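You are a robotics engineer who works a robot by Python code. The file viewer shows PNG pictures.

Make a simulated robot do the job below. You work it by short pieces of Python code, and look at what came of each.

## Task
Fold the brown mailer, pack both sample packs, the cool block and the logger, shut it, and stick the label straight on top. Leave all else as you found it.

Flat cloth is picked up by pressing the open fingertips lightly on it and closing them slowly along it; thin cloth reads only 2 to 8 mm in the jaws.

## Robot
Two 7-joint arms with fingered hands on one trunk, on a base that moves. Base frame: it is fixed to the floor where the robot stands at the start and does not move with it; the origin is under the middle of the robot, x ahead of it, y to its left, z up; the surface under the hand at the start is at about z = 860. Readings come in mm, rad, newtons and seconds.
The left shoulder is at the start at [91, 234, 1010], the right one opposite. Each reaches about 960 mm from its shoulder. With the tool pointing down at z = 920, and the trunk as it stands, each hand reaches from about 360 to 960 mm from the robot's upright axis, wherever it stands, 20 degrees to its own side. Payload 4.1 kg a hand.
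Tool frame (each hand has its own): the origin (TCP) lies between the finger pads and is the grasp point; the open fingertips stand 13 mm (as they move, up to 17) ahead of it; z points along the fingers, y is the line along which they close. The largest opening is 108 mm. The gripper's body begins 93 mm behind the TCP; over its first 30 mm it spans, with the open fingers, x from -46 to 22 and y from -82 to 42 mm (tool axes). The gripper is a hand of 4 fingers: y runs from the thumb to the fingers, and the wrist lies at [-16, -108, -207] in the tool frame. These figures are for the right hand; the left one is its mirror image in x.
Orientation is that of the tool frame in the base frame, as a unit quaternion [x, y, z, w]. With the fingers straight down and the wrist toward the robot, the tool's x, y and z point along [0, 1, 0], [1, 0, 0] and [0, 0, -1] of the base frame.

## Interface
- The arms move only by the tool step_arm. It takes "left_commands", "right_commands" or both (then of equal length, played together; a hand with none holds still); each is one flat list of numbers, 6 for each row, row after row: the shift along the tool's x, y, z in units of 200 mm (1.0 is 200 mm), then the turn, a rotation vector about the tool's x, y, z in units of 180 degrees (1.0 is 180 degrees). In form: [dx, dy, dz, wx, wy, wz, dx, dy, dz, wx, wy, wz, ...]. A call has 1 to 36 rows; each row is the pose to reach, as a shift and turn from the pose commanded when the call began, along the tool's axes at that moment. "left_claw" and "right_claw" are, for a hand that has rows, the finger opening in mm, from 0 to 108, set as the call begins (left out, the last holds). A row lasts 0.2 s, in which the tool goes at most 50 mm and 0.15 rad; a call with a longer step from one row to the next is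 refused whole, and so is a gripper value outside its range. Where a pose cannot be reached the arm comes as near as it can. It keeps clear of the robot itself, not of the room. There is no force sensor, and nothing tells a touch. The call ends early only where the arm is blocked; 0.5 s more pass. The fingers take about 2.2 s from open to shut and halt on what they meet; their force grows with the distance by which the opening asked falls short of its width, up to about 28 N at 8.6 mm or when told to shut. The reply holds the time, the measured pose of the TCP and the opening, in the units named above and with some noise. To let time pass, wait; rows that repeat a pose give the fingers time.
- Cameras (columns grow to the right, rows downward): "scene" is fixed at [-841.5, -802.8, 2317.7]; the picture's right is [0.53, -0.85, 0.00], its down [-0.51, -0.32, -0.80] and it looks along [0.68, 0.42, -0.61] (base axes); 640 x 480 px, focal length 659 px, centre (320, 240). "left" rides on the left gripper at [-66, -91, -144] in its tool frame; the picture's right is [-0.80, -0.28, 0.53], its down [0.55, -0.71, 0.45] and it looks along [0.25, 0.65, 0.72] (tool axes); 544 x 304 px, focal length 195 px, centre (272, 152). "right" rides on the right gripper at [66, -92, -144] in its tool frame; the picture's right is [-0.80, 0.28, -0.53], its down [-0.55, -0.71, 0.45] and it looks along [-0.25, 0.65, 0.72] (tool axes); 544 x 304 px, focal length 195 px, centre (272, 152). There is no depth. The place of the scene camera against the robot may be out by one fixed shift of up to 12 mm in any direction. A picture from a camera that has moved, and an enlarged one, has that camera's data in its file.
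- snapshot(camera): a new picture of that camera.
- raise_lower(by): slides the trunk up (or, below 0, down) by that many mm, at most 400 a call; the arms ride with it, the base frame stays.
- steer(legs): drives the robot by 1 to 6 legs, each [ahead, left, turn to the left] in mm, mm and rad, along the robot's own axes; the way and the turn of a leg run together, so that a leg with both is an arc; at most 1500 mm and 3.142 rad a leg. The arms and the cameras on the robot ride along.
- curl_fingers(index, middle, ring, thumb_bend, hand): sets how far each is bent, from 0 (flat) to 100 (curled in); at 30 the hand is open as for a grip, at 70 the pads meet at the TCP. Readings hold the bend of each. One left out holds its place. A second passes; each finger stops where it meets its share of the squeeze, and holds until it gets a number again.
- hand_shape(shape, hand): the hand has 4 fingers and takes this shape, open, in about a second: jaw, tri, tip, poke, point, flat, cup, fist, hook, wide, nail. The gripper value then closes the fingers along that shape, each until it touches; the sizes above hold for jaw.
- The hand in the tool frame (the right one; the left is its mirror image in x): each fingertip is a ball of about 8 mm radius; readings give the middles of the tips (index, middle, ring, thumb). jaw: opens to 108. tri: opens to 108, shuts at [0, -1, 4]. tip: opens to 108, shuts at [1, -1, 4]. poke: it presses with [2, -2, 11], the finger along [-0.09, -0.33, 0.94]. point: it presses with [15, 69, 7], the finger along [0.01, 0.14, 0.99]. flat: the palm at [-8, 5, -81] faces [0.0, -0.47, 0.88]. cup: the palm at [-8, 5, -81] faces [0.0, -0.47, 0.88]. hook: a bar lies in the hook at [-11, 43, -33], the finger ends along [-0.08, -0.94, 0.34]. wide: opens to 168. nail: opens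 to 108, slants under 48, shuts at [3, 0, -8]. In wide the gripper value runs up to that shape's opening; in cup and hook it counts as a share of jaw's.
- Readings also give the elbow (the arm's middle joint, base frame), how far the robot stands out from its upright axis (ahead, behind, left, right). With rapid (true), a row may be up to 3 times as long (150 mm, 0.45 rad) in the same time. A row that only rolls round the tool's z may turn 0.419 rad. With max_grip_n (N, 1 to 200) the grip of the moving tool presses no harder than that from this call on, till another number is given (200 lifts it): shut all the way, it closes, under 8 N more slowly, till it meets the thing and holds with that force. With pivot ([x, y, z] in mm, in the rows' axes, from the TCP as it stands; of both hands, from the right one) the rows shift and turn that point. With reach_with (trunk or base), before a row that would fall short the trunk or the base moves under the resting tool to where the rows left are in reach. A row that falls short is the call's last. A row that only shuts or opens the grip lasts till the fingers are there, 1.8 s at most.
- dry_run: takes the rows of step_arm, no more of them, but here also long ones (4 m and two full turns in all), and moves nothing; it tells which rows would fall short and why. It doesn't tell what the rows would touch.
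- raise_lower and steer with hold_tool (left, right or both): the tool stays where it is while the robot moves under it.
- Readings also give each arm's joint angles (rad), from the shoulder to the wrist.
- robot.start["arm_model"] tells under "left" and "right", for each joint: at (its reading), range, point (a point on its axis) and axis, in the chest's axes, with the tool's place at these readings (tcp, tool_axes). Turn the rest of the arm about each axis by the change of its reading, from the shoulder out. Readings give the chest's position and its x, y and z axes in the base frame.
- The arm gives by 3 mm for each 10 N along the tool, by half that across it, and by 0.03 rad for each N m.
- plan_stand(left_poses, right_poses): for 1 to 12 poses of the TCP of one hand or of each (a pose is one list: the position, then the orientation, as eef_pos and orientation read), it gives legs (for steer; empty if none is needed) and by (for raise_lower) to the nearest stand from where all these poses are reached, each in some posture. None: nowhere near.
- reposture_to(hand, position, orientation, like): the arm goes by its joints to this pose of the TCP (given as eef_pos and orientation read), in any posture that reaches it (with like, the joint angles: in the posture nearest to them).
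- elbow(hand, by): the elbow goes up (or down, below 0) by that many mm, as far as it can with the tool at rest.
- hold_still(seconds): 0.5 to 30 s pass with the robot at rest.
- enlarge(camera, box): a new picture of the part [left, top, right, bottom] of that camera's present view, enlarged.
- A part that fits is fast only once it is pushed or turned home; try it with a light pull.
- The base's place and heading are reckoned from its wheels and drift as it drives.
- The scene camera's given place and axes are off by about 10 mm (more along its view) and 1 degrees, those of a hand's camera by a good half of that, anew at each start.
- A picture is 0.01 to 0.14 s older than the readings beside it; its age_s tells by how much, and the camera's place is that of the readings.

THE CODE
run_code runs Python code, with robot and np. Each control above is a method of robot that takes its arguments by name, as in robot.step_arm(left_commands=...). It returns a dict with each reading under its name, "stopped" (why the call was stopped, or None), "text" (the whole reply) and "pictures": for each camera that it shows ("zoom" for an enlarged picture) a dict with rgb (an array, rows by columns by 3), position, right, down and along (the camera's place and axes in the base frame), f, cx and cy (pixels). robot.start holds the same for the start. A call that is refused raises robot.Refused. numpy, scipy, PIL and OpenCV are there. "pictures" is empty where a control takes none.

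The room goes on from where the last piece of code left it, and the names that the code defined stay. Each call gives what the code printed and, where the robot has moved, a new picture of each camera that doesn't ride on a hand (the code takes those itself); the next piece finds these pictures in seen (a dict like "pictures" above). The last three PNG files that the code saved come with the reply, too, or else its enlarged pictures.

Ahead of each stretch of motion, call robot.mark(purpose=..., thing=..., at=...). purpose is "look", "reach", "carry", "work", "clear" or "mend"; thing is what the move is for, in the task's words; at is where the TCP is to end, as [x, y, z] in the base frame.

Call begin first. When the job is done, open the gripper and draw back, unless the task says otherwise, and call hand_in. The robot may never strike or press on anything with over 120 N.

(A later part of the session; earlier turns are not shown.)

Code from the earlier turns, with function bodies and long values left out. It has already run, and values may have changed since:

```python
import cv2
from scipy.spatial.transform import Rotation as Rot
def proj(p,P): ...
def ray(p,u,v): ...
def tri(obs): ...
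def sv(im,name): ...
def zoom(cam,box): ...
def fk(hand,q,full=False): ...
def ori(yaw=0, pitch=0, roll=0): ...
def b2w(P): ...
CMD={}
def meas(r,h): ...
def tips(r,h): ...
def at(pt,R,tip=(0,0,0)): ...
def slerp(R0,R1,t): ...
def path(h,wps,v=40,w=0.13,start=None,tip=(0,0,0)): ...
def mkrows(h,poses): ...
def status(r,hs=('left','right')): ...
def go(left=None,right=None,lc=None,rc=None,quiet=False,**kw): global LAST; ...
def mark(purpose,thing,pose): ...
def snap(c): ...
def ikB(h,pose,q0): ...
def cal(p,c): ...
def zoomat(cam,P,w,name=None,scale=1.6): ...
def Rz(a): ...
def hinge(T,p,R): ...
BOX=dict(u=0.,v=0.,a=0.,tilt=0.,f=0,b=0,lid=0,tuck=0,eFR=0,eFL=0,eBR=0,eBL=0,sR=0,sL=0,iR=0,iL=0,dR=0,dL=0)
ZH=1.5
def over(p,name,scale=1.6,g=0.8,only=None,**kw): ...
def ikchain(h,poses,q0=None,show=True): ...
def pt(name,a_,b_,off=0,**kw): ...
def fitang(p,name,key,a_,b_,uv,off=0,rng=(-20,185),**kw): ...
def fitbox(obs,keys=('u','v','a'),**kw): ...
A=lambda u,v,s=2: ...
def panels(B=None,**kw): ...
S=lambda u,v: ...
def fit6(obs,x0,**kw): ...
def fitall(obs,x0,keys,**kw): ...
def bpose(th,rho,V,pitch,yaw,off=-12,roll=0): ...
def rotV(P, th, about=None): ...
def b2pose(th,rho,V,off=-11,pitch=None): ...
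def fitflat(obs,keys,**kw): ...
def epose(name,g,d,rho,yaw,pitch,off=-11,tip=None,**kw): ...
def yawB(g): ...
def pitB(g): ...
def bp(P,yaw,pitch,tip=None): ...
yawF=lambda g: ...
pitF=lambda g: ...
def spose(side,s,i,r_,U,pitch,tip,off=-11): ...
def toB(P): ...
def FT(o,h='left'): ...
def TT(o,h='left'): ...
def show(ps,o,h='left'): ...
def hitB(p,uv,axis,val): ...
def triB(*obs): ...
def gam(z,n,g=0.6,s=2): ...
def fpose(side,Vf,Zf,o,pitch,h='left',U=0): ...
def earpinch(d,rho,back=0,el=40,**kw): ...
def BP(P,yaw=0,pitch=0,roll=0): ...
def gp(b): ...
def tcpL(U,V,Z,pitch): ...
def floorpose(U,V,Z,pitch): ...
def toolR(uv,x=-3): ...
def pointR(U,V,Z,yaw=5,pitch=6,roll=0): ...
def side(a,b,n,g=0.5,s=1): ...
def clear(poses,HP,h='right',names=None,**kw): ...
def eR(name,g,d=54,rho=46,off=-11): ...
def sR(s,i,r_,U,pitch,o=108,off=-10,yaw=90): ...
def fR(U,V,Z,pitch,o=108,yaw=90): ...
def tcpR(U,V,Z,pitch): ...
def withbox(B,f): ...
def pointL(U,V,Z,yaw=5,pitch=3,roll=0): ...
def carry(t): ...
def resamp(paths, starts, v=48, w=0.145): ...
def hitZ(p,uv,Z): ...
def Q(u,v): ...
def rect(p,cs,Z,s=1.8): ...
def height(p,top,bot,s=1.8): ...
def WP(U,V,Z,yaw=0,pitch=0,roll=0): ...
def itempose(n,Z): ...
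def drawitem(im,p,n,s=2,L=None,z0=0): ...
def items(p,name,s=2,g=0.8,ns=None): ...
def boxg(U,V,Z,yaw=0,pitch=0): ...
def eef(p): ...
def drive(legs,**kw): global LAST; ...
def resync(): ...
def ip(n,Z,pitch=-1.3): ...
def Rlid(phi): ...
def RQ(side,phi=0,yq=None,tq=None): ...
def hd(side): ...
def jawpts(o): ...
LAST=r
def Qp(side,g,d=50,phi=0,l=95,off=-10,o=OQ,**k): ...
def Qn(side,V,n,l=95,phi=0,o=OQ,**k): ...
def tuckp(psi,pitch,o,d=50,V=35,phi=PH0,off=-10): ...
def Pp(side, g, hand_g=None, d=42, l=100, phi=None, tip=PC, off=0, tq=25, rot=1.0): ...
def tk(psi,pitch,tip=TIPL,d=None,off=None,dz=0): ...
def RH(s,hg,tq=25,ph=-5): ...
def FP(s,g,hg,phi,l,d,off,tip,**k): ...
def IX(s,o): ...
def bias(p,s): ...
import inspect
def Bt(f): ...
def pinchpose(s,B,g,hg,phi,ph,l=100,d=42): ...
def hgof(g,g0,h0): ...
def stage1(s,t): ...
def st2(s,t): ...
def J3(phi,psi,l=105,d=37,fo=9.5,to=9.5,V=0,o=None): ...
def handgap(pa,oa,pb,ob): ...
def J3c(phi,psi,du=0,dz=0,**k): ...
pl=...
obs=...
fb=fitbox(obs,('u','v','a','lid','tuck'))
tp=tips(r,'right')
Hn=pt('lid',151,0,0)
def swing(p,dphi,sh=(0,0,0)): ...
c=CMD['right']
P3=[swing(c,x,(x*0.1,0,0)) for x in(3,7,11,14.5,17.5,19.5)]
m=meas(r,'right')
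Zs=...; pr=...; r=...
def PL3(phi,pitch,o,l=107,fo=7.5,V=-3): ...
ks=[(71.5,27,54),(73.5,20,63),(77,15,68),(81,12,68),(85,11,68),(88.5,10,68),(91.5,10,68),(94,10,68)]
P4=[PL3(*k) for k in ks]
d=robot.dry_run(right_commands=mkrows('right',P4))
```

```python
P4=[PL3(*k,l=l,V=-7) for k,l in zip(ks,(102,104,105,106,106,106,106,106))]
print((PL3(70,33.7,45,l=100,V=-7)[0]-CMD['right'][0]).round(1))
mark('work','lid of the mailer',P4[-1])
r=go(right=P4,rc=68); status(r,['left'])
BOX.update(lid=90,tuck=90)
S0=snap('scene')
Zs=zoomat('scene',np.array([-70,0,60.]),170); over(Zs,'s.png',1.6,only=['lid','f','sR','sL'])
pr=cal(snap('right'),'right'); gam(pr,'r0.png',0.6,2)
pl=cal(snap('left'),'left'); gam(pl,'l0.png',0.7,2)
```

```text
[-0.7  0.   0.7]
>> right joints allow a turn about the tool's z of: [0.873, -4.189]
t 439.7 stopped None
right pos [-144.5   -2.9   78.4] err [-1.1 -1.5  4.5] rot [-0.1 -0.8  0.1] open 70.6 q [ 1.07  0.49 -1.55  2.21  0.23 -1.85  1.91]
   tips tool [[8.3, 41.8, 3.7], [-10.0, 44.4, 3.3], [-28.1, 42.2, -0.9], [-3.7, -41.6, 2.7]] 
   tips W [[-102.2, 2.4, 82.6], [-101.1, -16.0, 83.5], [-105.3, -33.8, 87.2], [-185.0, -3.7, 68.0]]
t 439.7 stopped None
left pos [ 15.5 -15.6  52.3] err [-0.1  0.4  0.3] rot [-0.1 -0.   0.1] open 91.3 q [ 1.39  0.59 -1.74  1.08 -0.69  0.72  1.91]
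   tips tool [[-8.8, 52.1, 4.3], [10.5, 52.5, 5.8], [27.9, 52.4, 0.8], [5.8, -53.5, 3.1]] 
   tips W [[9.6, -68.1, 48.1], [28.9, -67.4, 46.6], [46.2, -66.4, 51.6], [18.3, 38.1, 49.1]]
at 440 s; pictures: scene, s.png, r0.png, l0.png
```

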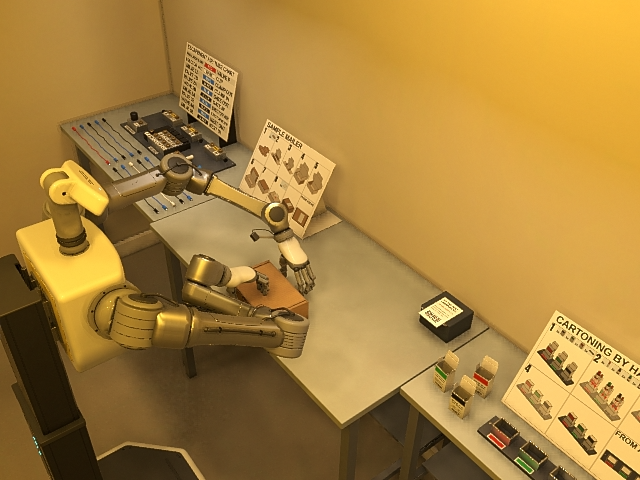

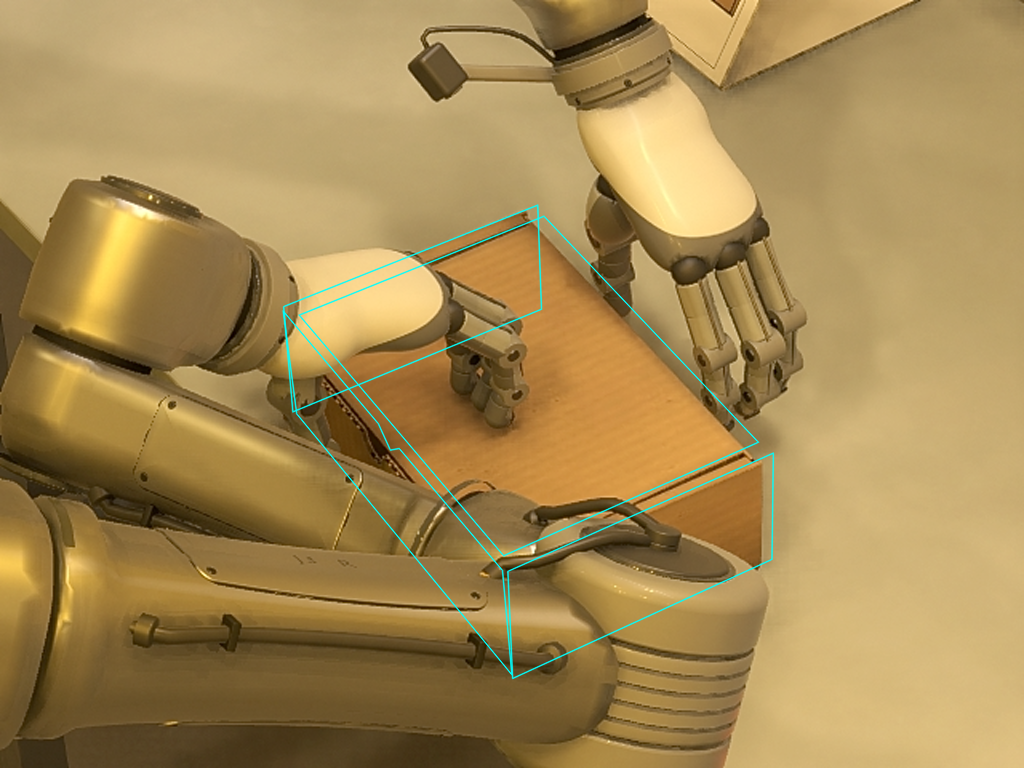

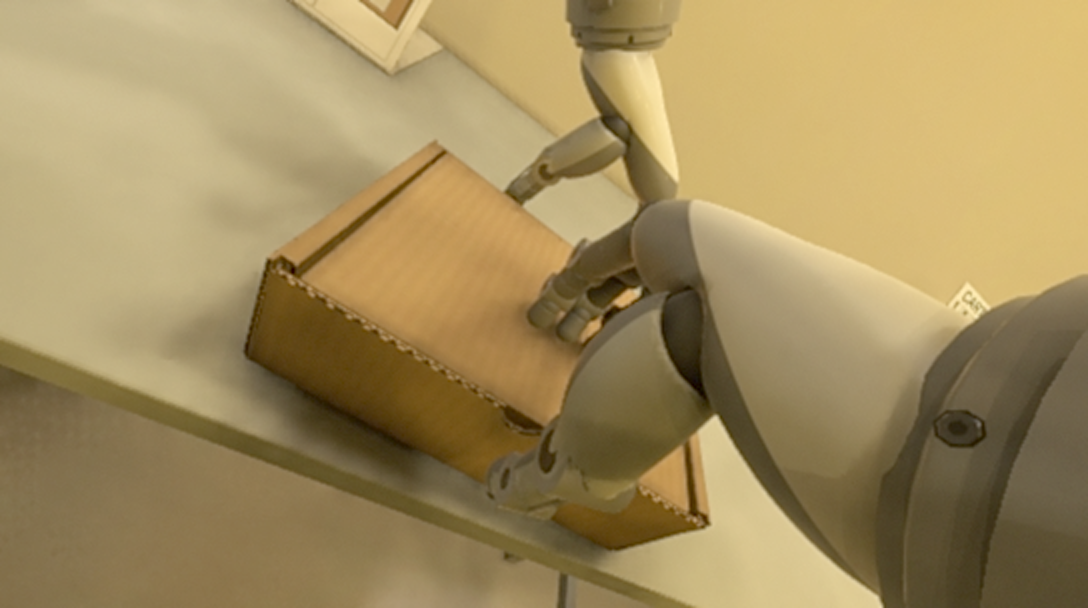

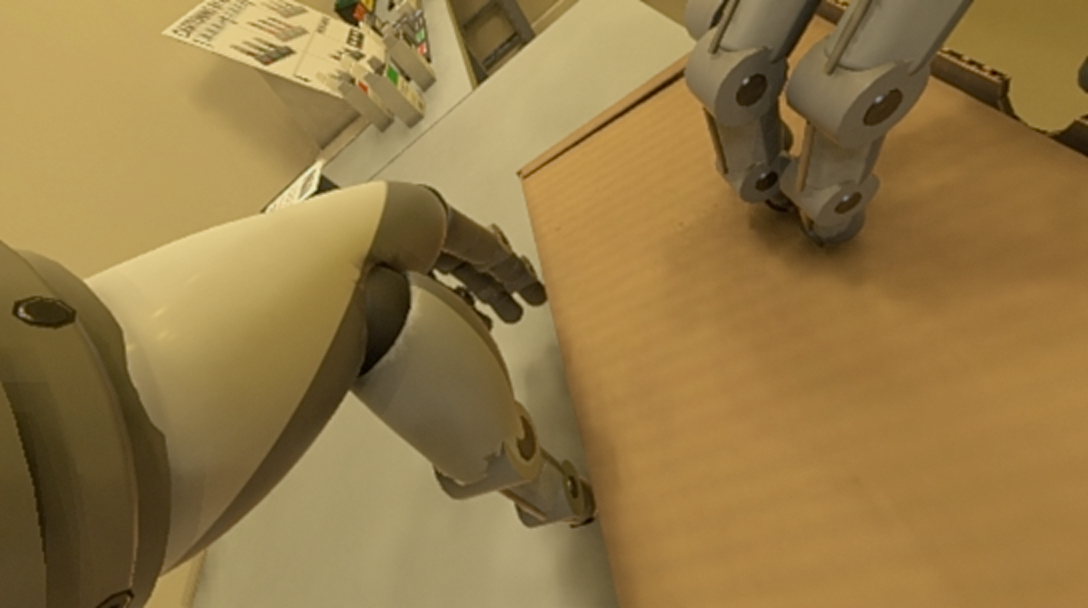

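```python
ZL=zoomat('scene',np.array([300,-405,60.]),80); gam(ZL,'a.png',0.7,1.6)
ZC=zoomat('scene',np.array([260,330,100.]),130); gam(ZC,'b.png',0.9,1.6)
```

```text
at 440 s; pictures: a.png, b.png
```

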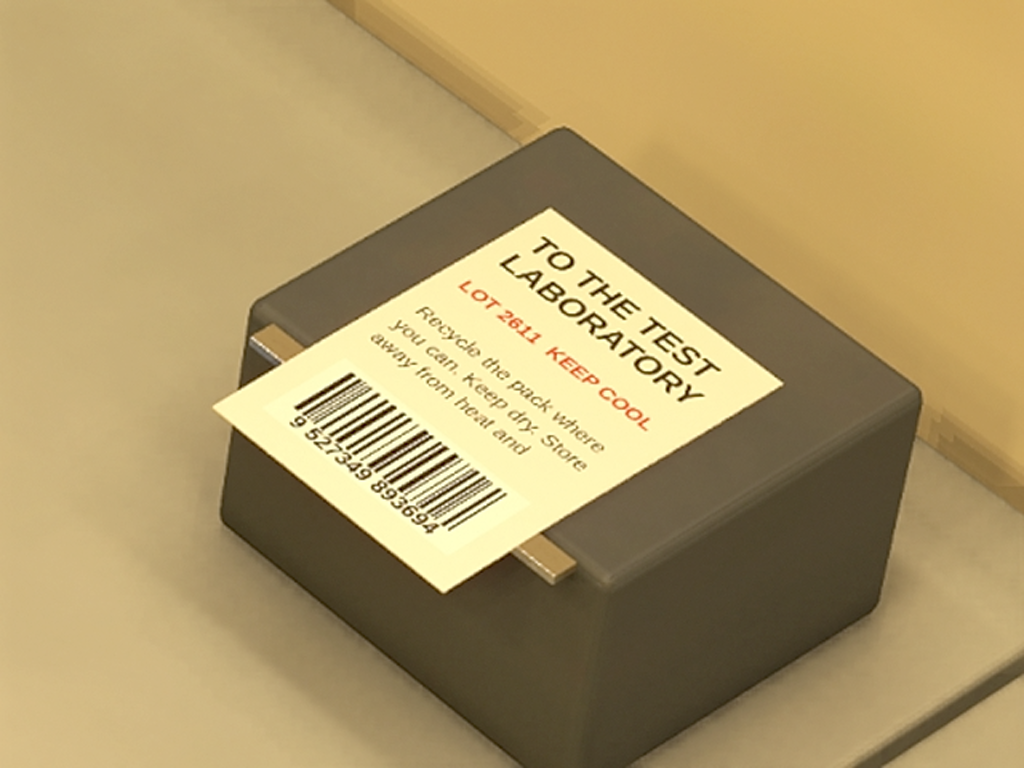

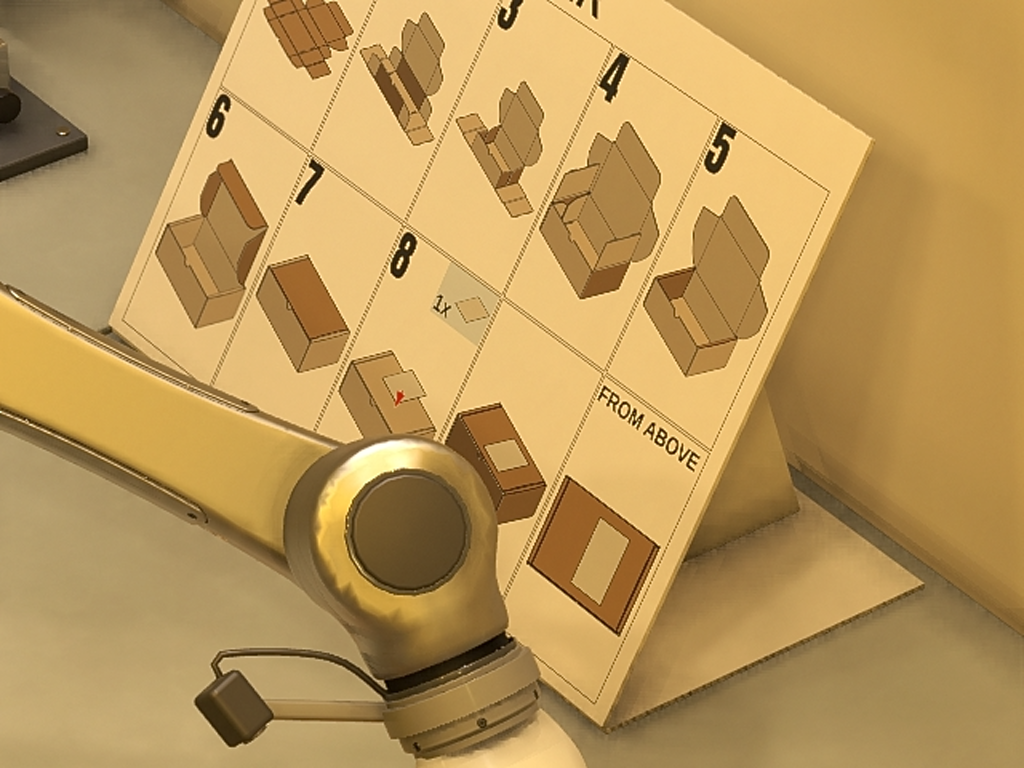

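```python
LC_uv=[S(550,208),S(784,384),S(444,594),S(212,406)]
LC=np.array([hitZ(ZL,uv,66) for uv in LC_uv]); print(LC.round(1), [round(np.linalg.norm(LC[i]-LC[(i+1)%4]),1) for i in range(4)])
print('bar',[hitZ(ZL,uv,65).round(1) for uv in(S(251,343),S(555,578),S(575,565))])
ax=(LC[0]+LC[1]-LC[2]-LC[3])/2; print('yaw',np.degrees(np.arctan2(ax[1],ax[0])))
obs=[(pr,'sL',-78,192,A(268,260)),(pr,'sL',-78,116.5,A(245,352)),(pr,'sL',78,192,A(435,141)),(pr,'sR',-78,-192,A(709,522)),(pr,'sR',-78,-116.5,A(617,548)),(Zs,'sR',78,-192,S(762,463)),(Zs,'sL',78,192,S(525,212)),(pl,'sR',78,-192,A(519,172))]
fb=fitbox(obs,('u','v','a')); BOX.update(fb)
print([pt('base',a_,b_).round() for a_ in(-79,79) for b_ in (-119,119)])
# card: label place on the lid, by homography of the FROM ABOVE drawing
ZC2=zoom('scene',[int(x) for x in (lambda c:[c[0]-16,c[1]-14,c[0]+16,c[1]+10+2])(proj(cal(S0,'scene'),(lambda o,d:o+d*1000)(*ray(ZC,*S(594,553)))))]); gam(ZC2,'c.png',1.0,1.6)
```

```text
[[ 347.7 -367.4   66. ]
 [ 347.3 -443.9   66. ]
 [ 231.6 -443.6   66. ]
 [ 232.6 -366.7   66. ]] [np.float64(76.5), np.float64(115.7), np.float64(76.9), np.float64(115.1)]
bar [array([ 256.2, -356.3,   65. ]), array([ 256.8, -455. ,   65. ]), array([ 263.7, -454.9,   65. ])]
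yaw -0.253045473877125
{'u': np.float64(-80.8), 'v': np.float64(-8.6), 'a': np.float64(-4.2)} res [2.3 3.7 3.6 0.1 5.  5.2 1.4 3.1]
[array([-168., -122.,    1.]), array([-151.,  116.,    1.]), array([ -11., -133.,    1.]), array([  7., 104.,   1.])]
at 440 s; pictures: c.png
```

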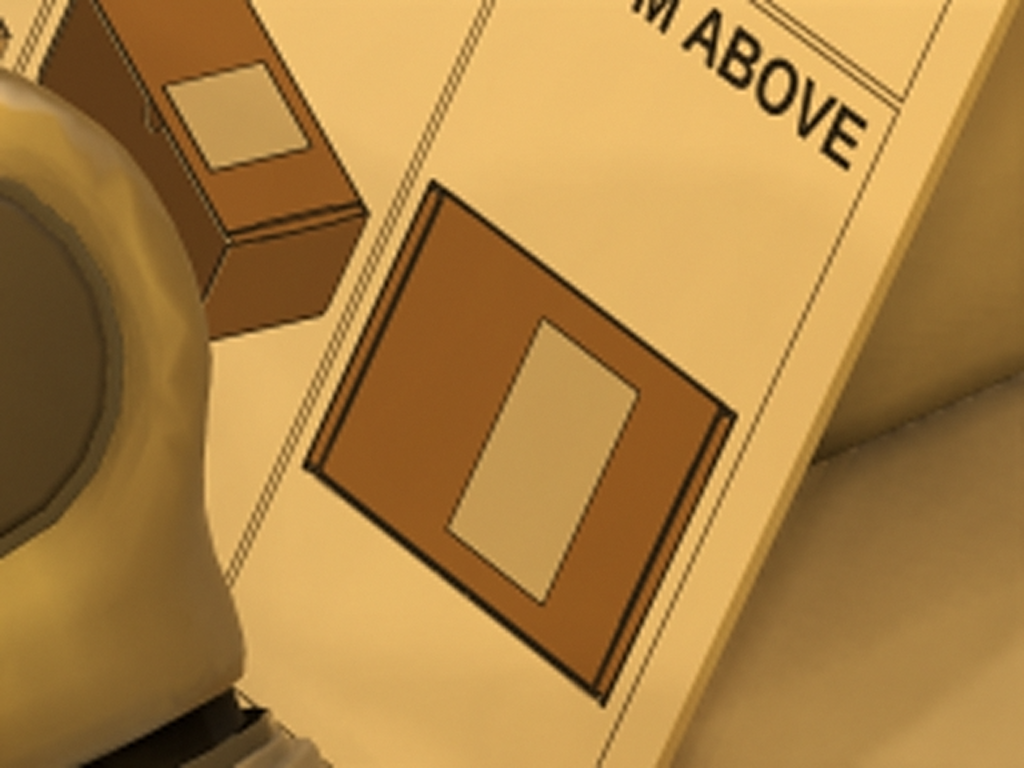

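```python
Hm=cv2.getPerspectiveTransform(np.float32([[432,181],[737,415],[604,704],[304,467]]),np.float32([[79,119],[79,-119],[-79,-119],[-79,119]]))
print(cv2.perspectiveTransform(np.float32([[[543,317],[639,391],[543,605],[447,529]]]),Hm).round(1))
PG=58
def LG(U,Z,pitch=PG,V=-405.2+6,yaw=-0.25): return WP(U,V,Z,yaw,pitch,0)
c=CMD['right']
R1=(c[0]+[-2,0,16],c[1]); R2=(c[0]+[5,-45,60],slerp(c[1],LG(0,0)[1],0.15))
R3=(np.array([70,-330,150.]),slerp(c[1],LG(0,0)[1],0.8)); R4=LG(175,88)
PRr=[(c[0]+[0,0,7],c[1]),R1]+path('right',[R2,R3,R4],v=44,start=R1)
SB=BP((80,5,150),-83.5)
PLl=path('left',[BP((98,0,75),-83.5),BP((98,2,120),-83.5),SB],v=22)
print(len(PRr),len(PLl),clear(PLl,jawpts(90),h='left'),clear(PRr[1:],jawpts(68)),min(handgap(a,90,b,68) for a,b in zip(PLl,PRr)))
ext=path('right',[LG(240,66),LG(200,110)],start=R4)
d=robot.dry_run(left_commands=mkrows('left',PLl+[PLl[-1]]*(len(PRr+ext)-len(PLl))),right_commands=mkrows('right',PRr+ext)); print(d['text'][:600])
```

```text
[[[ 58.4  18. ]
  [ 58.4 -56.9]
  [-58.4 -57.9]
  [-58.2  18. ]]]
17 7 {'b': (7.4, 0, 9), 'lid': (8.1, 0, 10)} {'f': (16.2, 0, 9), 'lid': (5.1, 0, 1), 'tuck': (19.0, 0, 9)} (40, 5, 3)
every row is in reach
left fingertips at the last pose, as now bent (base frame): [[439.0, 72.0, 1005.0], [457.0, 66.0, 1004.0], [474.0, 60.0, 1009.0], [484.0, 167.0, 1006.0]]
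right fingertips at the last pose, as now bent (base frame): [[547.0, -317.0, 1005.0], [542.0, -335.0, 1006.0], [531.0, -350.0, 1007.0], [500.0, -313.0, 934.0]]
at 440 s; pictures: scene
```

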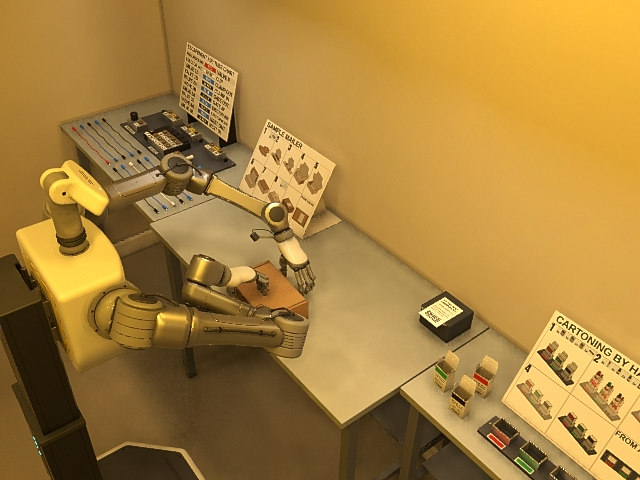

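```python
def armpts(h,q):
    C=np.array(LAST['chest axes']).T; c=np.array(LAST['chest position'])
    _,_,P=fk(h,q,True); return np.array([b2w(c+C@p) for p in P])
print('now',armpts('right',LAST['right_joint angles'])[3:].round().tolist())
seq=PRr[::2]+[R4,LG(240,66),LG(200,110),WP(50,-200,160,-2,64),BP((-45,-14,113),0,70)]
Q=ikchain('right',seq,show=False)
for p,q in zip(seq,Q): print(p[0].round(),q.round(2),armpts('right',q)[3:].round().tolist())
```

```text
now [[-244.0, -343.0, 252.0], [-256.0, -236.0, 230.0], [-293.0, -8.0, 264.0], [-252.0, -11.0, 227.0]]
[-143.   -1.   81.] [ 1.41  0.52 -1.85  2.24  0.44 -1.67  2.26] [[-202.0, -319.0, 373.0], [-222.0, -226.0, 318.0], [-287.0, -7.0, 266.0], [-246.0, -10.0, 229.0]]
[-142.  -24.  112.] [ 1.52  0.58 -1.93  2.33  0.43 -1.67  2.35] [[-201.0, -329.0, 420.0], [-223.0, -241.0, 358.0], [-296.0, -30.0, 288.0], [-254.0, -33.0, 253.0]]
[-115.  -78.  136.] [ 1.45  0.75 -1.93  2.37  0.22 -1.68  2.24] [[-223.0, -394.0, 413.0], [-235.0, -304.0, 351.0], [-290.0, -85.0, 291.0], [-244.0, -87.0, 262.0]]
[ -69. -141.  139.] [ 0.8   0.83 -1.28  2.26 -0.15 -1.57  1.6 ] [[-329.0, -477.0, 238.0], [-299.0, -373.0, 218.0], [-261.0, -149.0, 273.0], [-212.0, -151.0, 249.0]]
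[ -23. -204.  143.] [ 0.75  0.98 -1.25  2.15 -0.27 -1.3   1.67] [[-362.0, -522.0, 261.0], [-309.0, -431.0, 227.0], [-230.0, -213.0, 252.0], [-177.0, -215.0, 235.0]]
[  24. -267.  146.] [ 0.7   1.08 -1.19  1.97 -0.43 -1.04  1.8 ] [[-388.0, -548.0, 276.0], [-315.0, -478.0, 232.0], [-195.0, -278.0, 230.0], [-141.0, -279.0, 219.0]]
[  70. -330.  150.] [ 0.66  1.11 -1.11  1.73 -0.66 -0.81  2.01] [[-402.0, -558.0, 278.0], [-314.0, -514.0, 229.0], [-157.0, -342.0, 206.0], [-102.0, -343.0, 202.0]]
[ 122. -365.  119.] [ 0.68  1.02 -1.1   1.39 -0.99 -0.65  2.35] [[-383.0, -536.0, 258.0], [-288.0, -519.0, 204.0], [-108.0, -378.0, 156.0], [-53.0, -379.0, 157.0]]
[ 175. -399.   88.] [ 0.69  0.86 -0.95  0.98 -1.55 -0.52  2.83] [[-356.0, -496.0, 227.0], [-260.0, -510.0, 175.0], [-58.0, -414.0, 106.0], [-3.0, -414.0, 111.0]]
[ 175. -399.   88.] [ 0.69  0.86 -0.93  0.98 -1.57 -0.51  2.83] [[-357.0, -495.0, 224.0], [-261.0, -509.0, 173.0], [-58.0, -414.0, 106.0], [-3.0, -414.0, 111.0]]
[ 240. -399.   66.] [ 0.88  0.71 -1.15  0.62 -1.57 -0.54  3.  ] [[-294.0, -434.0, 239.0], [-202.0, -464.0, 187.0], [1.0, -397.0, 93.0], [56.0, -401.0, 96.0]]
[ 200. -399.  110.] [ 0.76  0.85 -0.97  0.92 -1.56 -0.48  2.86] [[-337.0, -487.0, 240.0], [-239.0, -504.0, 193.0], [-33.0, -414.0, 128.0], [22.0, -414.0, 133.0]]
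[  50. -200.  160.] [ 0.56  0.76 -1.02  1.7  -1.03 -1.03  1.91] [[-384.0, -473.0, 172.0], [-305.0, -407.0, 134.0], [-184.0, -208.0, 154.0], [-130.0, -210.0, 164.0]]
[-127.  -19.  113.] [ 0.37  0.34 -1.24  1.75 -1.43 -1.4   1.67] [[-440.0, -340.0, 64.0], [-399.0, -243.0, 31.0], [-359.0, -19.0, 82.0], [-306.0, -22.0, 98.0]]
at 440 s; pictures: none, as the robot has not moved
```

```python
PG=55
def LG(U,Z,pitch=None,V=-405.2+6,yaw=-0.25): return WP(U,V,Z,yaw,PG if pitch is None else pitch,0)
c=CMD['right']
R1=(c[0]+[-5,0,20],c[1]); R2=(c[0]+[2,-45,62],slerp(c[1],LG(0,0)[1],0.15))
R3=(np.array([75,-335,145.]),slerp(c[1],LG(0,0)[1],0.82)); R4=LG(195,76)
PRr=[(c[0]+[-2,0,8],c[1]),R1]+path('right',[R2,R3,R4],v=44,start=R1)
mark('reach','label',R4)
r=go(left=PLl,right=PRr,lc=40,rc=34)
S0=snap('scene')
Zs=zoomat('scene',np.array([-80,0,60.]),170); over(Zs,'s.png',1.6,only=['lid','f','sR','sL'])
pr=cal(snap('right'),'right'); gam(pr,'r0.png',0.8,2)
pl=cal(snap('left'),'left'); over(pl,'l.png',2,only=['lid','f','sR','sL'])
```

```text
>> left joints allow a turn about the tool's z of: [1.396, -0.873]
>> right joints allow a turn about the tool's z of: [3.491, 0.0]
t 444.4 stopped None
left pos [ -0.2 -11.  148.8] err [ 0.4 -1.5 -1.2] rot [-0.2  0.2  0. ] open 41.5 q [ 1.54  0.71 -1.74  1.25 -0.7   0.76  2.03]
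   tips tool [[-8.7, 27.1, 3.9], [9.6, 28.4, 3.5], [27.2, 28.3, 0.3], [1.9, -28.7, 3.8]] 
   tips W [[-7.8, -38.4, 145.0], [10.6, -39.0, 145.3], [28.2, -38.2, 148.5], [0.5, 17.7, 144.9]]
right pos [ 195.4 -398.2   76.7] err [0.4 1.  0.7] rot [-0.   0.   0.1] open 34.4 q [ 0.92  0.9  -1.43  0.91 -1.26 -0.65  2.92]
   tips tool [[7.6, 23.6, 4.6], [-10.5, 25.3, 3.7], [-26.7, 26.1, -0.5], [-2.9, -26.0, 3.6]] 
   tips W [[212.7, -390.7, 93.4], [212.9, -408.8, 95.3], [209.9, -425.0, 98.4], [183.4, -401.1, 53.3]]
at 444 s; pictures: scene, s.png, r0.png, l.png
```

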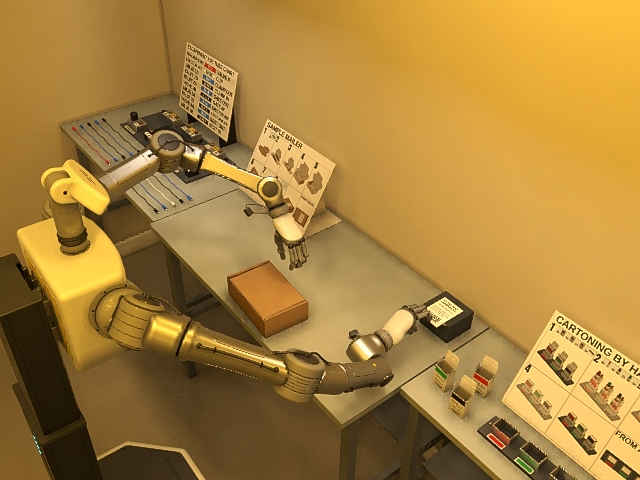

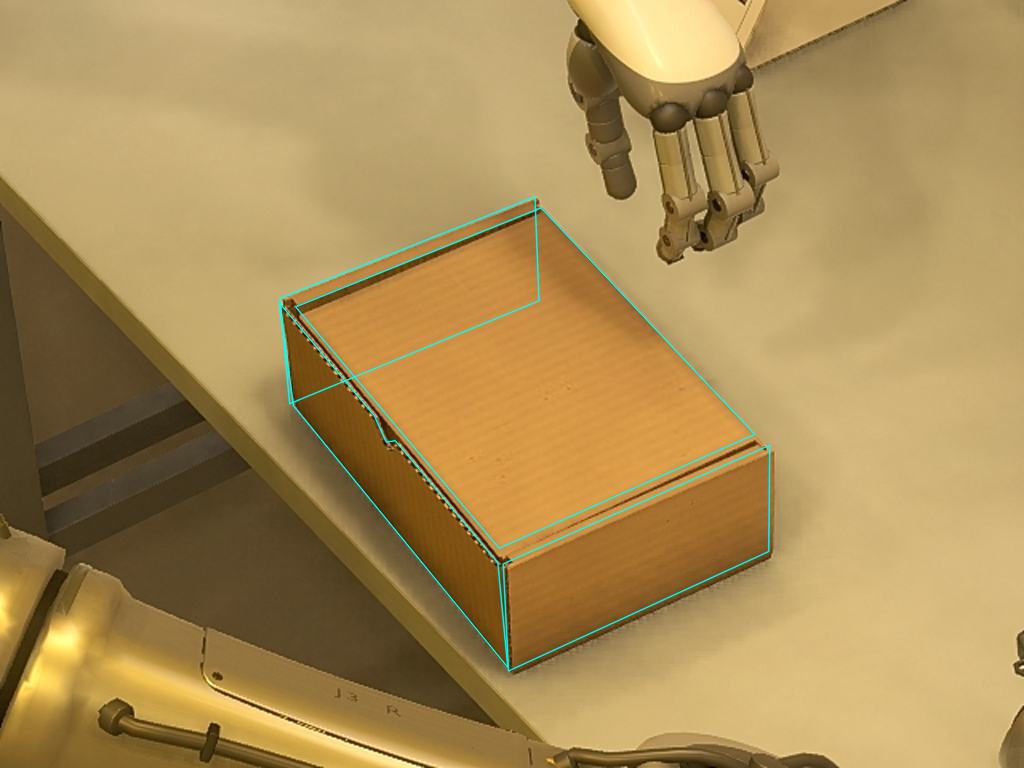

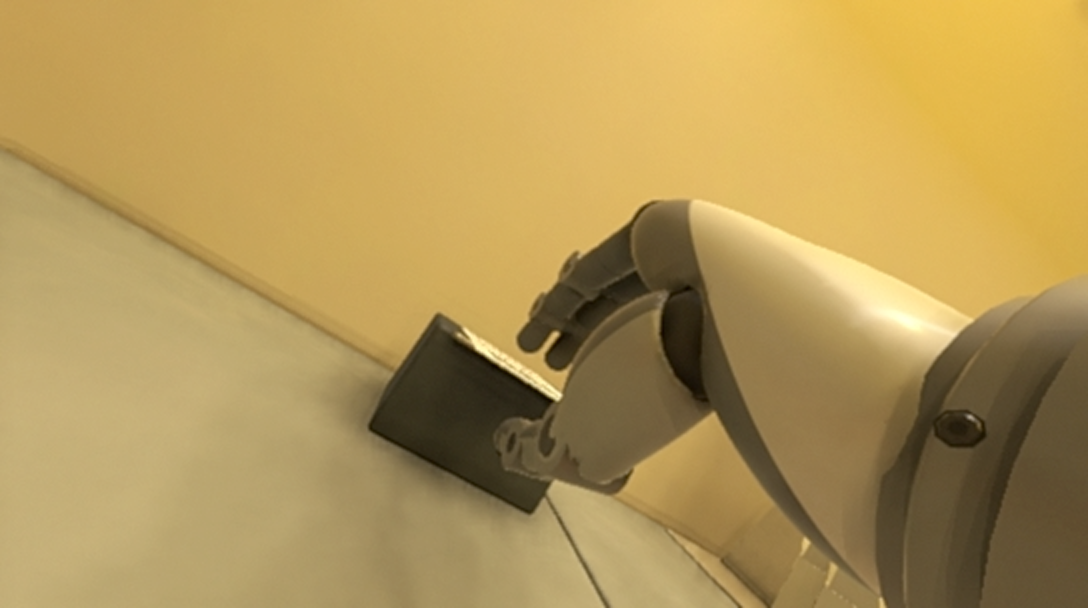

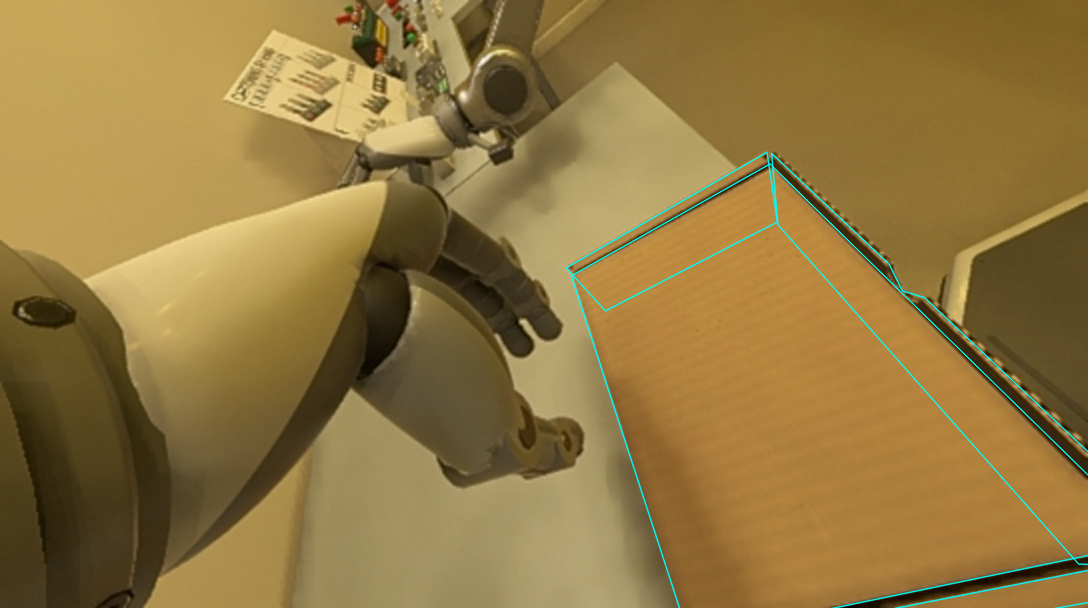

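```python
ZR=zoomat('right',np.array([250,-390,60.]),100)
im=cv2.resize(np.clip(255*(ZR['rgb']/255.)**0.9,0,255).astype(np.uint8),None,fx=2,fy=2,interpolation=cv2.INTER_CUBIC)
for P in LC: cv2.circle(im,tuple((proj(ZR,P)*2).astype(int)),4,(255,0,0),1)
for P in ([256.2,-356.3,65],[256.8,-455,65]): cv2.circle(im,tuple((proj(ZR,np.array(P))*2).astype(int)),4,(0,255,255),1)
sv(im,'a.png')
ZL2=zoomat('scene',np.array([270,-405,60.]),80); gam(ZL2,'b.png',0.7,1.6)
print(ZR['position'])
```

```text
[  21.78338663 -335.70473661   89.66016522]
at 444 s; pictures: a.png, b.png
```

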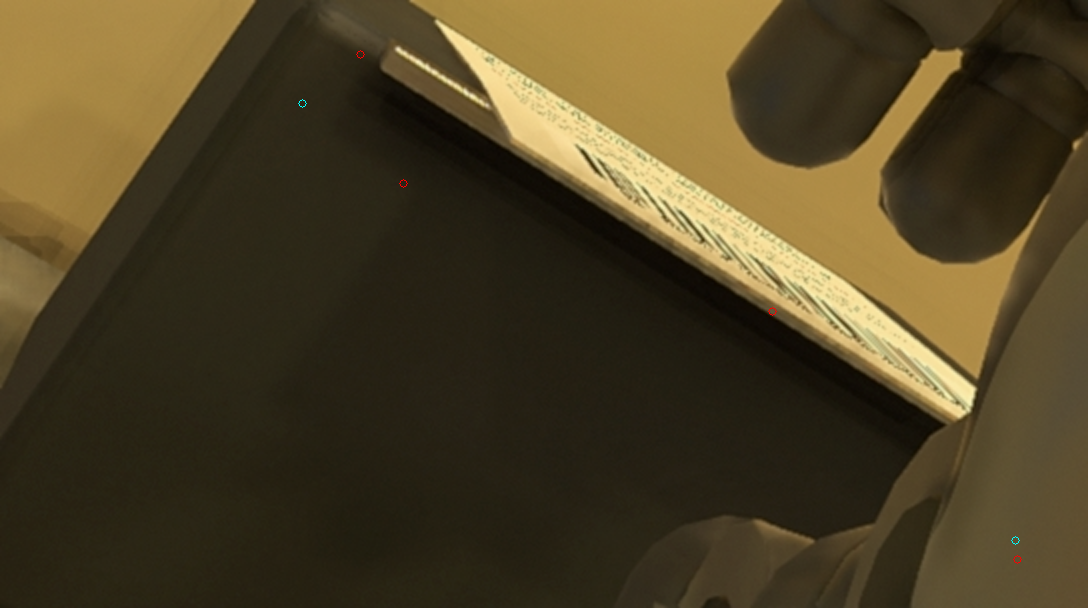

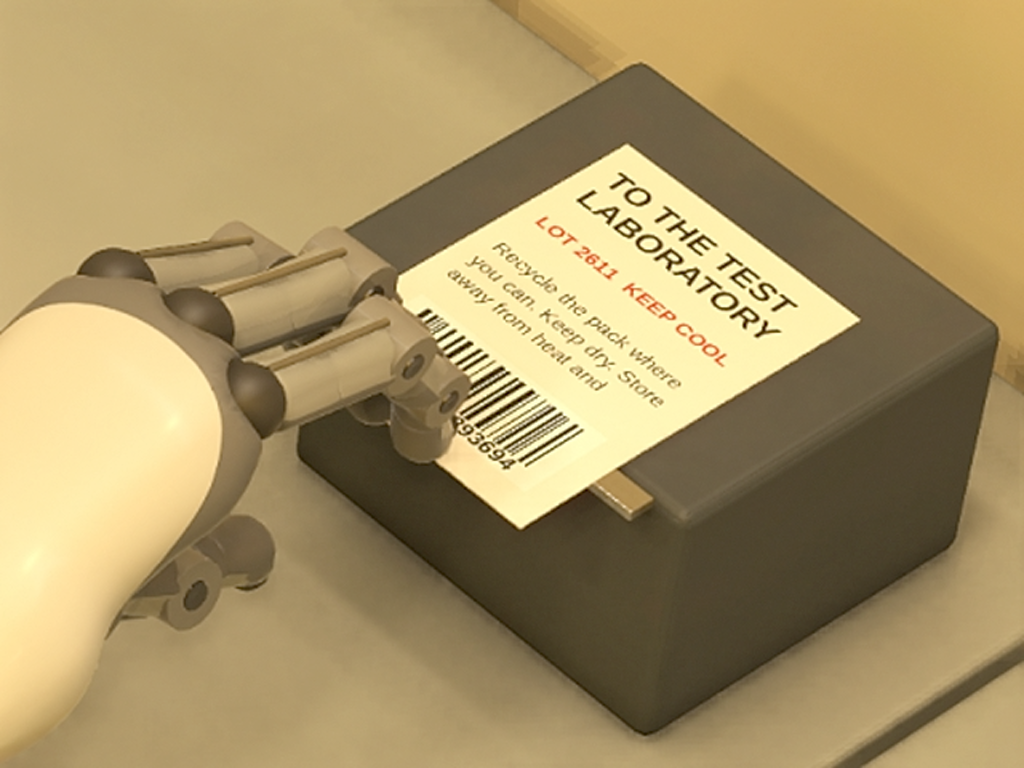

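```python
tp=tips(r,'right')
print('scene',[(proj(ZL2,t)*1.6).round().tolist() for t in tp]); print('right',[(proj(ZR,t)*2).round().tolist() for t in tp])
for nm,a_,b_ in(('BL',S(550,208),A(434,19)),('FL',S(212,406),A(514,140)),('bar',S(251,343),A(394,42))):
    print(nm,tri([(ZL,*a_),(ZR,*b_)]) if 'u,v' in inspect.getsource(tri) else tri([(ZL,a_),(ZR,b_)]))
print('disp bottom FL', hitZ(ZL,S(222,520),0).round(1), hitZ(pr,A(370,429),0).round(1),' FR',hitZ(ZL2,S(645,735),0).round(1),hitZ(pr,A(531,514),0).round(1))
```

```text
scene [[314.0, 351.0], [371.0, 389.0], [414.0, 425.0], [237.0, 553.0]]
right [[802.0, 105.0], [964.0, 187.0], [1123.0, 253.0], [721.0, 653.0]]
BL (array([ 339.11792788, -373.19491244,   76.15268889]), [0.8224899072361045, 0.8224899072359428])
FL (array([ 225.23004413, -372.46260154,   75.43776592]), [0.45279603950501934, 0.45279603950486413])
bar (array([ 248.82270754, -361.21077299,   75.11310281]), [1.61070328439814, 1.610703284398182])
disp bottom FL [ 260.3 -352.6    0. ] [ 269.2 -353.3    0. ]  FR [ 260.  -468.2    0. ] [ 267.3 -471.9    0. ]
at 444 s; pictures: none, as the robot has not moved
```

```python
LC=np.array([hitZ(ZL,uv,74.8) for uv in LC_uv]); print(LC.round(1))
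Vc=LC[:,1].mean()
GP=LG(240.5,76.2,V=Vc+3)
Pg=[LG(213,76.2,V=Vc+6),LG(229,76.2,V=Vc+3.5),LG(237,76.2,V=Vc+3),GP]
d=robot.dry_run(right_commands=mkrows('right',Pg)); print(d['text'][:300])
if d['text'].startswith('every row'):
    mark('reach','label',GP)
    r=go(right=Pg)
    ZR=zoomat('right',np.array([245,-400,72.]),120); gam(ZR,'a.png',0.8,2)
    S0=snap('scene'); ZL2=zoomat('scene',np.array([260,-405,60.]),80); gam(ZL2,'b.png',0.7,1.6)
```

```text
[[ 339.8 -373.3   74.8]
 [ 339.3 -449.3   74.8]
 [ 224.4 -449.    74.8]
 [ 225.4 -372.6   74.8]]
right hand would fall short: row 2, 3, 4 (row 2: joint 7 at its end (1 is at the shoulder); short by 17.0 mm and 0.0 rad; another posture of the arm reaches the last pose; with reach_with the robot looks for a place from which the rows are in reach)
right fingertips at the last pose, as now bent (ba
at 444 s; pictures: scene
```

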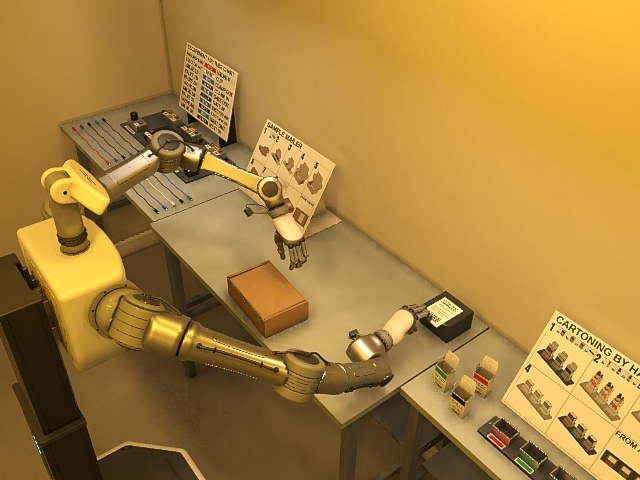

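```python
def gp(pitch,yaw=-0.25,dU=0,dZ=0):
    R=ori(yaw,pitch,0); th=np.radians(pitch)
    # thumb ball under the label 11.5 mm in from its edge, jaws just closed on it
    o=16.5/np.sin(th)-16.5
    return at([236.5+dU,Vc+3,74.8-8.3+dZ-0.5],R,[1,-8.5-o/2,3])
for pitch in(55,52,49,46,42):
    G=gp(pitch); P=path('right',[gp(pitch,dU=-12),G],v=18)
    d=robot.dry_run(right_commands=mkrows('right',P)); q=ikchain('right',P,show=False)[-1]
    print(pitch,G[0].round(1),q.round(2),d['text'][:130].split('\n')[0])
```

```text
55 [ 240.  -409.    76.2] [ 0.89  0.75 -1.14  0.65 -1.57 -0.47  3.  ] right hand would fall short: row 2, 3 (row 2: joint 7 at its end (1 is at the shoulder); short by 17.0 mm and 0.0 rad; another pos
52 [ 240.7 -409.    76.3] [ 0.9   0.76 -1.13  0.66 -1.57 -0.4   3.  ] right hand would fall short: row 2, 3 (row 2: joint 7 at its end (1 is at the shoulder); short by 14.0 mm and 0.017 rad; another p
49 [ 241.6 -409.    76.4] [ 0.91  0.77 -1.12  0.67 -1.57 -0.33  3.  ] right hand would fall short: row 2, 3 (row 2: joint 7 at its end (1 is at the shoulder); short by 8.0 mm and 0.017 rad; another po
46 [ 242.5 -409.    76.5] [ 0.92  0.78 -1.11  0.67 -1.57 -0.27  3.  ] right hand would fall short: row 3, 4 (row 3: joint 7 at its end (1 is at the shoulder); short by 6.0 mm and 0.017 rad; another po
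42 [ 243.8 -409.1   76.6] [ 0.95  0.78 -1.11  0.66 -1.57 -0.17  3.  ] right hand would fall short: row 4 (row 4: joint 7 at its end (1 is at the shoulder); short by 11.0 mm and 0.0 rad; another postur
at 444 s; pictures: scene
```

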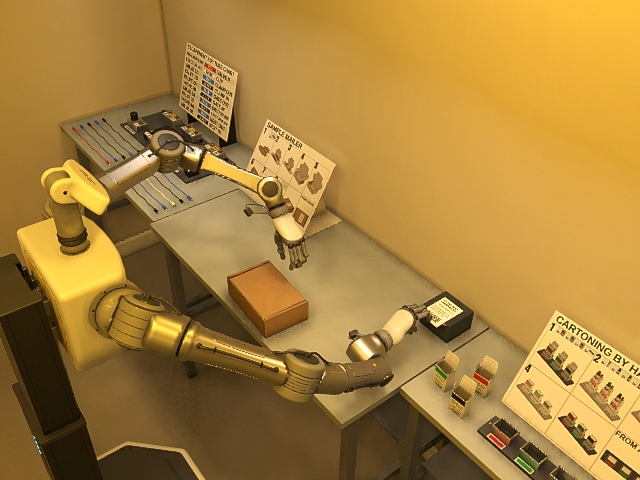

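```python
for pitch,yaw in((55,5),(55,10),(55,15),(50,8),(60,12)):
    G=gp(pitch,yaw); P=path('right',[gp(pitch,yaw,dU=-12),G],v=18)
    d=robot.dry_run(right_commands=mkrows('right',P)); q=ikchain('right',P,show=False)[-1]
    print(pitch,yaw,G[0].round(1),q.round(2),d['text'][:130].split('\n')[0])
G=gp(55)
for dz in(0,-50,-100,-150):
    q,e,mg=ikB('right',(G[0]+[0,0,-dz],G[1]),np.array(LAST['right_joint angles'])); print(dz,q.round(2),round(e,1))
for q3 in(-1.4,-1.0,-0.6,-0.2):
    q0=np.array(LAST['right_joint angles']); q0[2]=q3
    q,e,mg=ikB('right',G,q0); print('q3',q3,q.round(2),round(e,1),armpts('right',q)[3:5].round().tolist())
print(robot.plan_stand(right_poses=[eef(G)]))
```

```text
55 5 [ 240.  -408.7   76.2] [ 0.9   0.78 -1.16  0.7  -1.57 -0.45  3.  ] right hand would fall short: row 1, 2, 3 (row 1: joint 7 at its end (1 is at the shoulder); short by 9.0 mm and 0.035 rad; another
55 10 [ 240.1 -408.4   76.2] [ 0.9   0.81 -1.19  0.74 -1.57 -0.44  3.  ] right hand would fall short: row 1, 2, 3 (row 1: joint 7 at its end (1 is at the shoulder); short by 13.0 mm and 0.07 rad; another
55 15 [ 240.1 -408.1   76.2] [ 0.91  0.83 -1.22  0.77 -1.57 -0.43  3.  ] right hand would fall short: row 1, 2, 3, 4 (row 1: joint 7 at its end (1 is at the shoulder); short by 8.0 mm and 0.07 rad; anoth
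50 8 [ 241.4 -408.3   76.4] [ 0.92  0.81 -1.17  0.73 -1.57 -0.34  3.  ] right hand would fall short: row 1, 2, 3 (row 1: joint 7 at its end (1 is at the shoulder); short by 11.0 mm and 0.052 rad; anothe
60 12 [ 238.9 -408.5   76. ] [ 0.89  0.8  -1.21  0.74 -1.57 -0.54  3.  ] right hand would fall short: row 1, 2, 3 (row 1: joint 7 at its end (1 is at the shoulder); short by 13.0 mm and 0.087 rad; anothe
0 [ 0.89  0.75 -1.14  0.65 -1.57 -0.47  3.  ] 11.6
-50 [ 0.91  0.83 -1.11  0.75 -1.57 -0.41  3.  ] 2.0
-100 [ 0.86  0.85 -0.88  0.87 -1.55 -0.28  2.82] 0.4
-150 [ 0.98  0.96 -1.12  0.97 -1.18 -0.35  2.66] 0.0
q3 -1.4 [ 0.89  0.75 -1.14  0.65 -1.57 -0.47  3.  ] 11.6 [[-296.0, -447.0, 250.0], [-202.0, -477.0, 201.0]]
q3 -1.0 [ 0.89  0.75 -1.14  0.65 -1.57 -0.47  3.  ] 11.6 [[-296.0, -447.0, 250.0], [-202.0, -477.0, 201.0]]
q3 -0.6 [ 0.89  0.75 -1.13  0.65 -1.57 -0.47  3.  ] 11.6 [[-296.0, -447.0, 250.0], [-202.0, -477.0, 201.0]]
q3 -0.2 [ 0.89  0.75 -1.13  0.65 -1.57 -0.47  3.  ] 11.6 [[-296.0, -447.0, 250.0], [-202.0, -477.0, 201.0]]
{'stopped': None, 'text': 'legs: [[75.0, 0.0, 0.0]]\nby: -100.0', 'legs': [[75.0, 0.0, 0.0]], 'by': -100.0, 'pictures': {}}
at 444 s; pictures: scene
```

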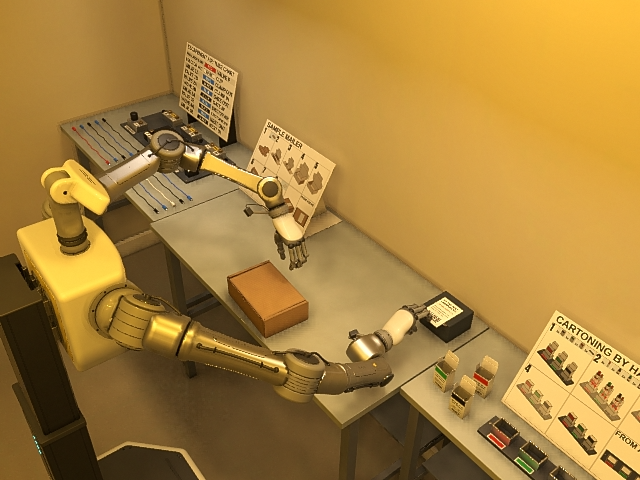

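```python
for pitch,yaw in((55,-6),(55,-10),(55,-15),(50,-8),(50,-12),(58,-14)):
    G=gp(pitch,yaw); P=path('right',[gp(pitch,yaw,dU=-12),G],v=18)
    d=robot.dry_run(right_commands=mkrows('right',P)); q,e,_=ikB('right',G,np.array(LAST['right_joint angles']))
    print(pitch,yaw,G[0].round(1),q.round(2),round(e,1),d['text'][:130].split('\n')[0])
PLc=BP((-45,-14,113),0,70)
for dz in(0,-100,-130):
    q,e,mg=ikB('right',(PLc[0]+[0,0,-dz],PLc[1]),np.array([0.37,0.34,-1.24,1.75,-1.43,-1.4,1.67])); print(dz,q.round(2),round(e,1))
```

```text
55 -6 [ 239.8 -409.4   76.2] [ 0.86  0.7  -1.04  0.62 -1.54 -0.48  2.92] 0.4 every row is in reach
55 -10 [ 239.7 -409.6   76.2] [ 0.82  0.66 -0.91  0.64 -1.46 -0.48  2.71] 0.1 every row is in reach
55 -15 [ 239.6 -409.9   76.2] [ 0.92  0.7  -1.34  0.69 -0.96 -0.69  2.6 ] 0.0 every row is in reach
50 -8 [ 241.1 -409.7   76.4] [ 0.85  0.71 -1.    0.68 -1.33 -0.4   2.67] 0.0 every row is in reach
50 -12 [ 241.  -410.    76.4] [ 0.95  0.74 -1.39  0.73 -0.9  -0.59  2.59] 0.0 every row is in reach
58 -14 [ 238.9 -409.7   76.1] [ 0.86  0.65 -1.14  0.63 -1.21 -0.66  2.66] 0.0 every row is in reach
0 [ 0.37  0.34 -1.24  1.74 -1.43 -1.4   1.68] 0.0
-100 [ 0.44  0.32 -1.18  1.98 -1.31 -1.41  1.39] 0.0
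-130 [ 0.48  0.3  -1.16  2.03 -1.26 -1.43  1.3 ] 0.0
at 444 s; pictures: scene
```

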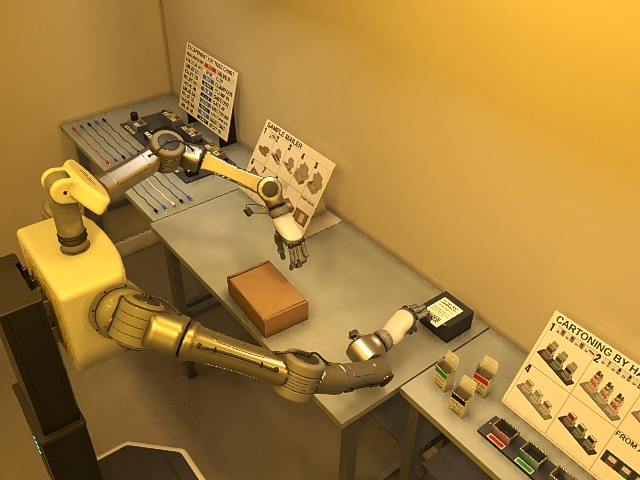

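```python
G=gp(56,-8); G=(G[0]+[0,-0.7,0],G[1])
c=CMD['right']
Pg=[(c[0]+(G[0]-c[0])*f,slerp(c[1],G[1],g)) for f,g in((0.35,0.55),(0.7,1),(0.92,1),(1,1))]
d=robot.dry_run(right_commands=mkrows('right',Pg)); print(d['text'][:300])
if d['text'].startswith('every row'):
    mark('reach','label',G)
    r=go(right=Pg)
    ZR=zoomat('right',np.array([245,-400,72.]),120); gam(ZR,'a.png',0.8,2)
    S0=snap('scene'); ZL2=zoomat('scene',np.array([260,-405,60.]),80); gam(ZL2,'b.png',0.7,1.6)
    print([(proj(ZR,P)*2).round().tolist() for P in LC])
```

```text
every row is in reach
right fingertips at the last pose, as now bent (base frame): [[572.0, -340.0, 955.0], [564.0, -356.0, 956.0], [554.0, -371.0, 959.0], [542.0, -336.0, 914.0]]
>> right joints allow a turn about the tool's z of: [2.443, -0.175]
t 445.7 stopped None
right pos [ 241.1 -410.2   77. ] err [ 1.6 -0.1  0.9] rot [0.1 0.3 0.3] open 34.4 q [ 0.95  0.74 -1.39  0.67 -1.18 -0.63  2.86]
   tips tool [[7.6, 23.6, 4.6], [-10.5, 25.3, 3.7], [-26.7, 26.1, -0.5], [-2.9, -26.0, 3.6]] 
   tips W [[259.1, -405.0, 93.9], [256.9, -423.0, 95.8], [251.7, -438.6, 98.8], [229.2, -411.5, 53.5]]
[[224.0, 25.0], [623.0, 275.0], [1001.0, 569.0], [391.0, 198.0]]
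at 446 s; pictures: scene, a.png, b.png
```

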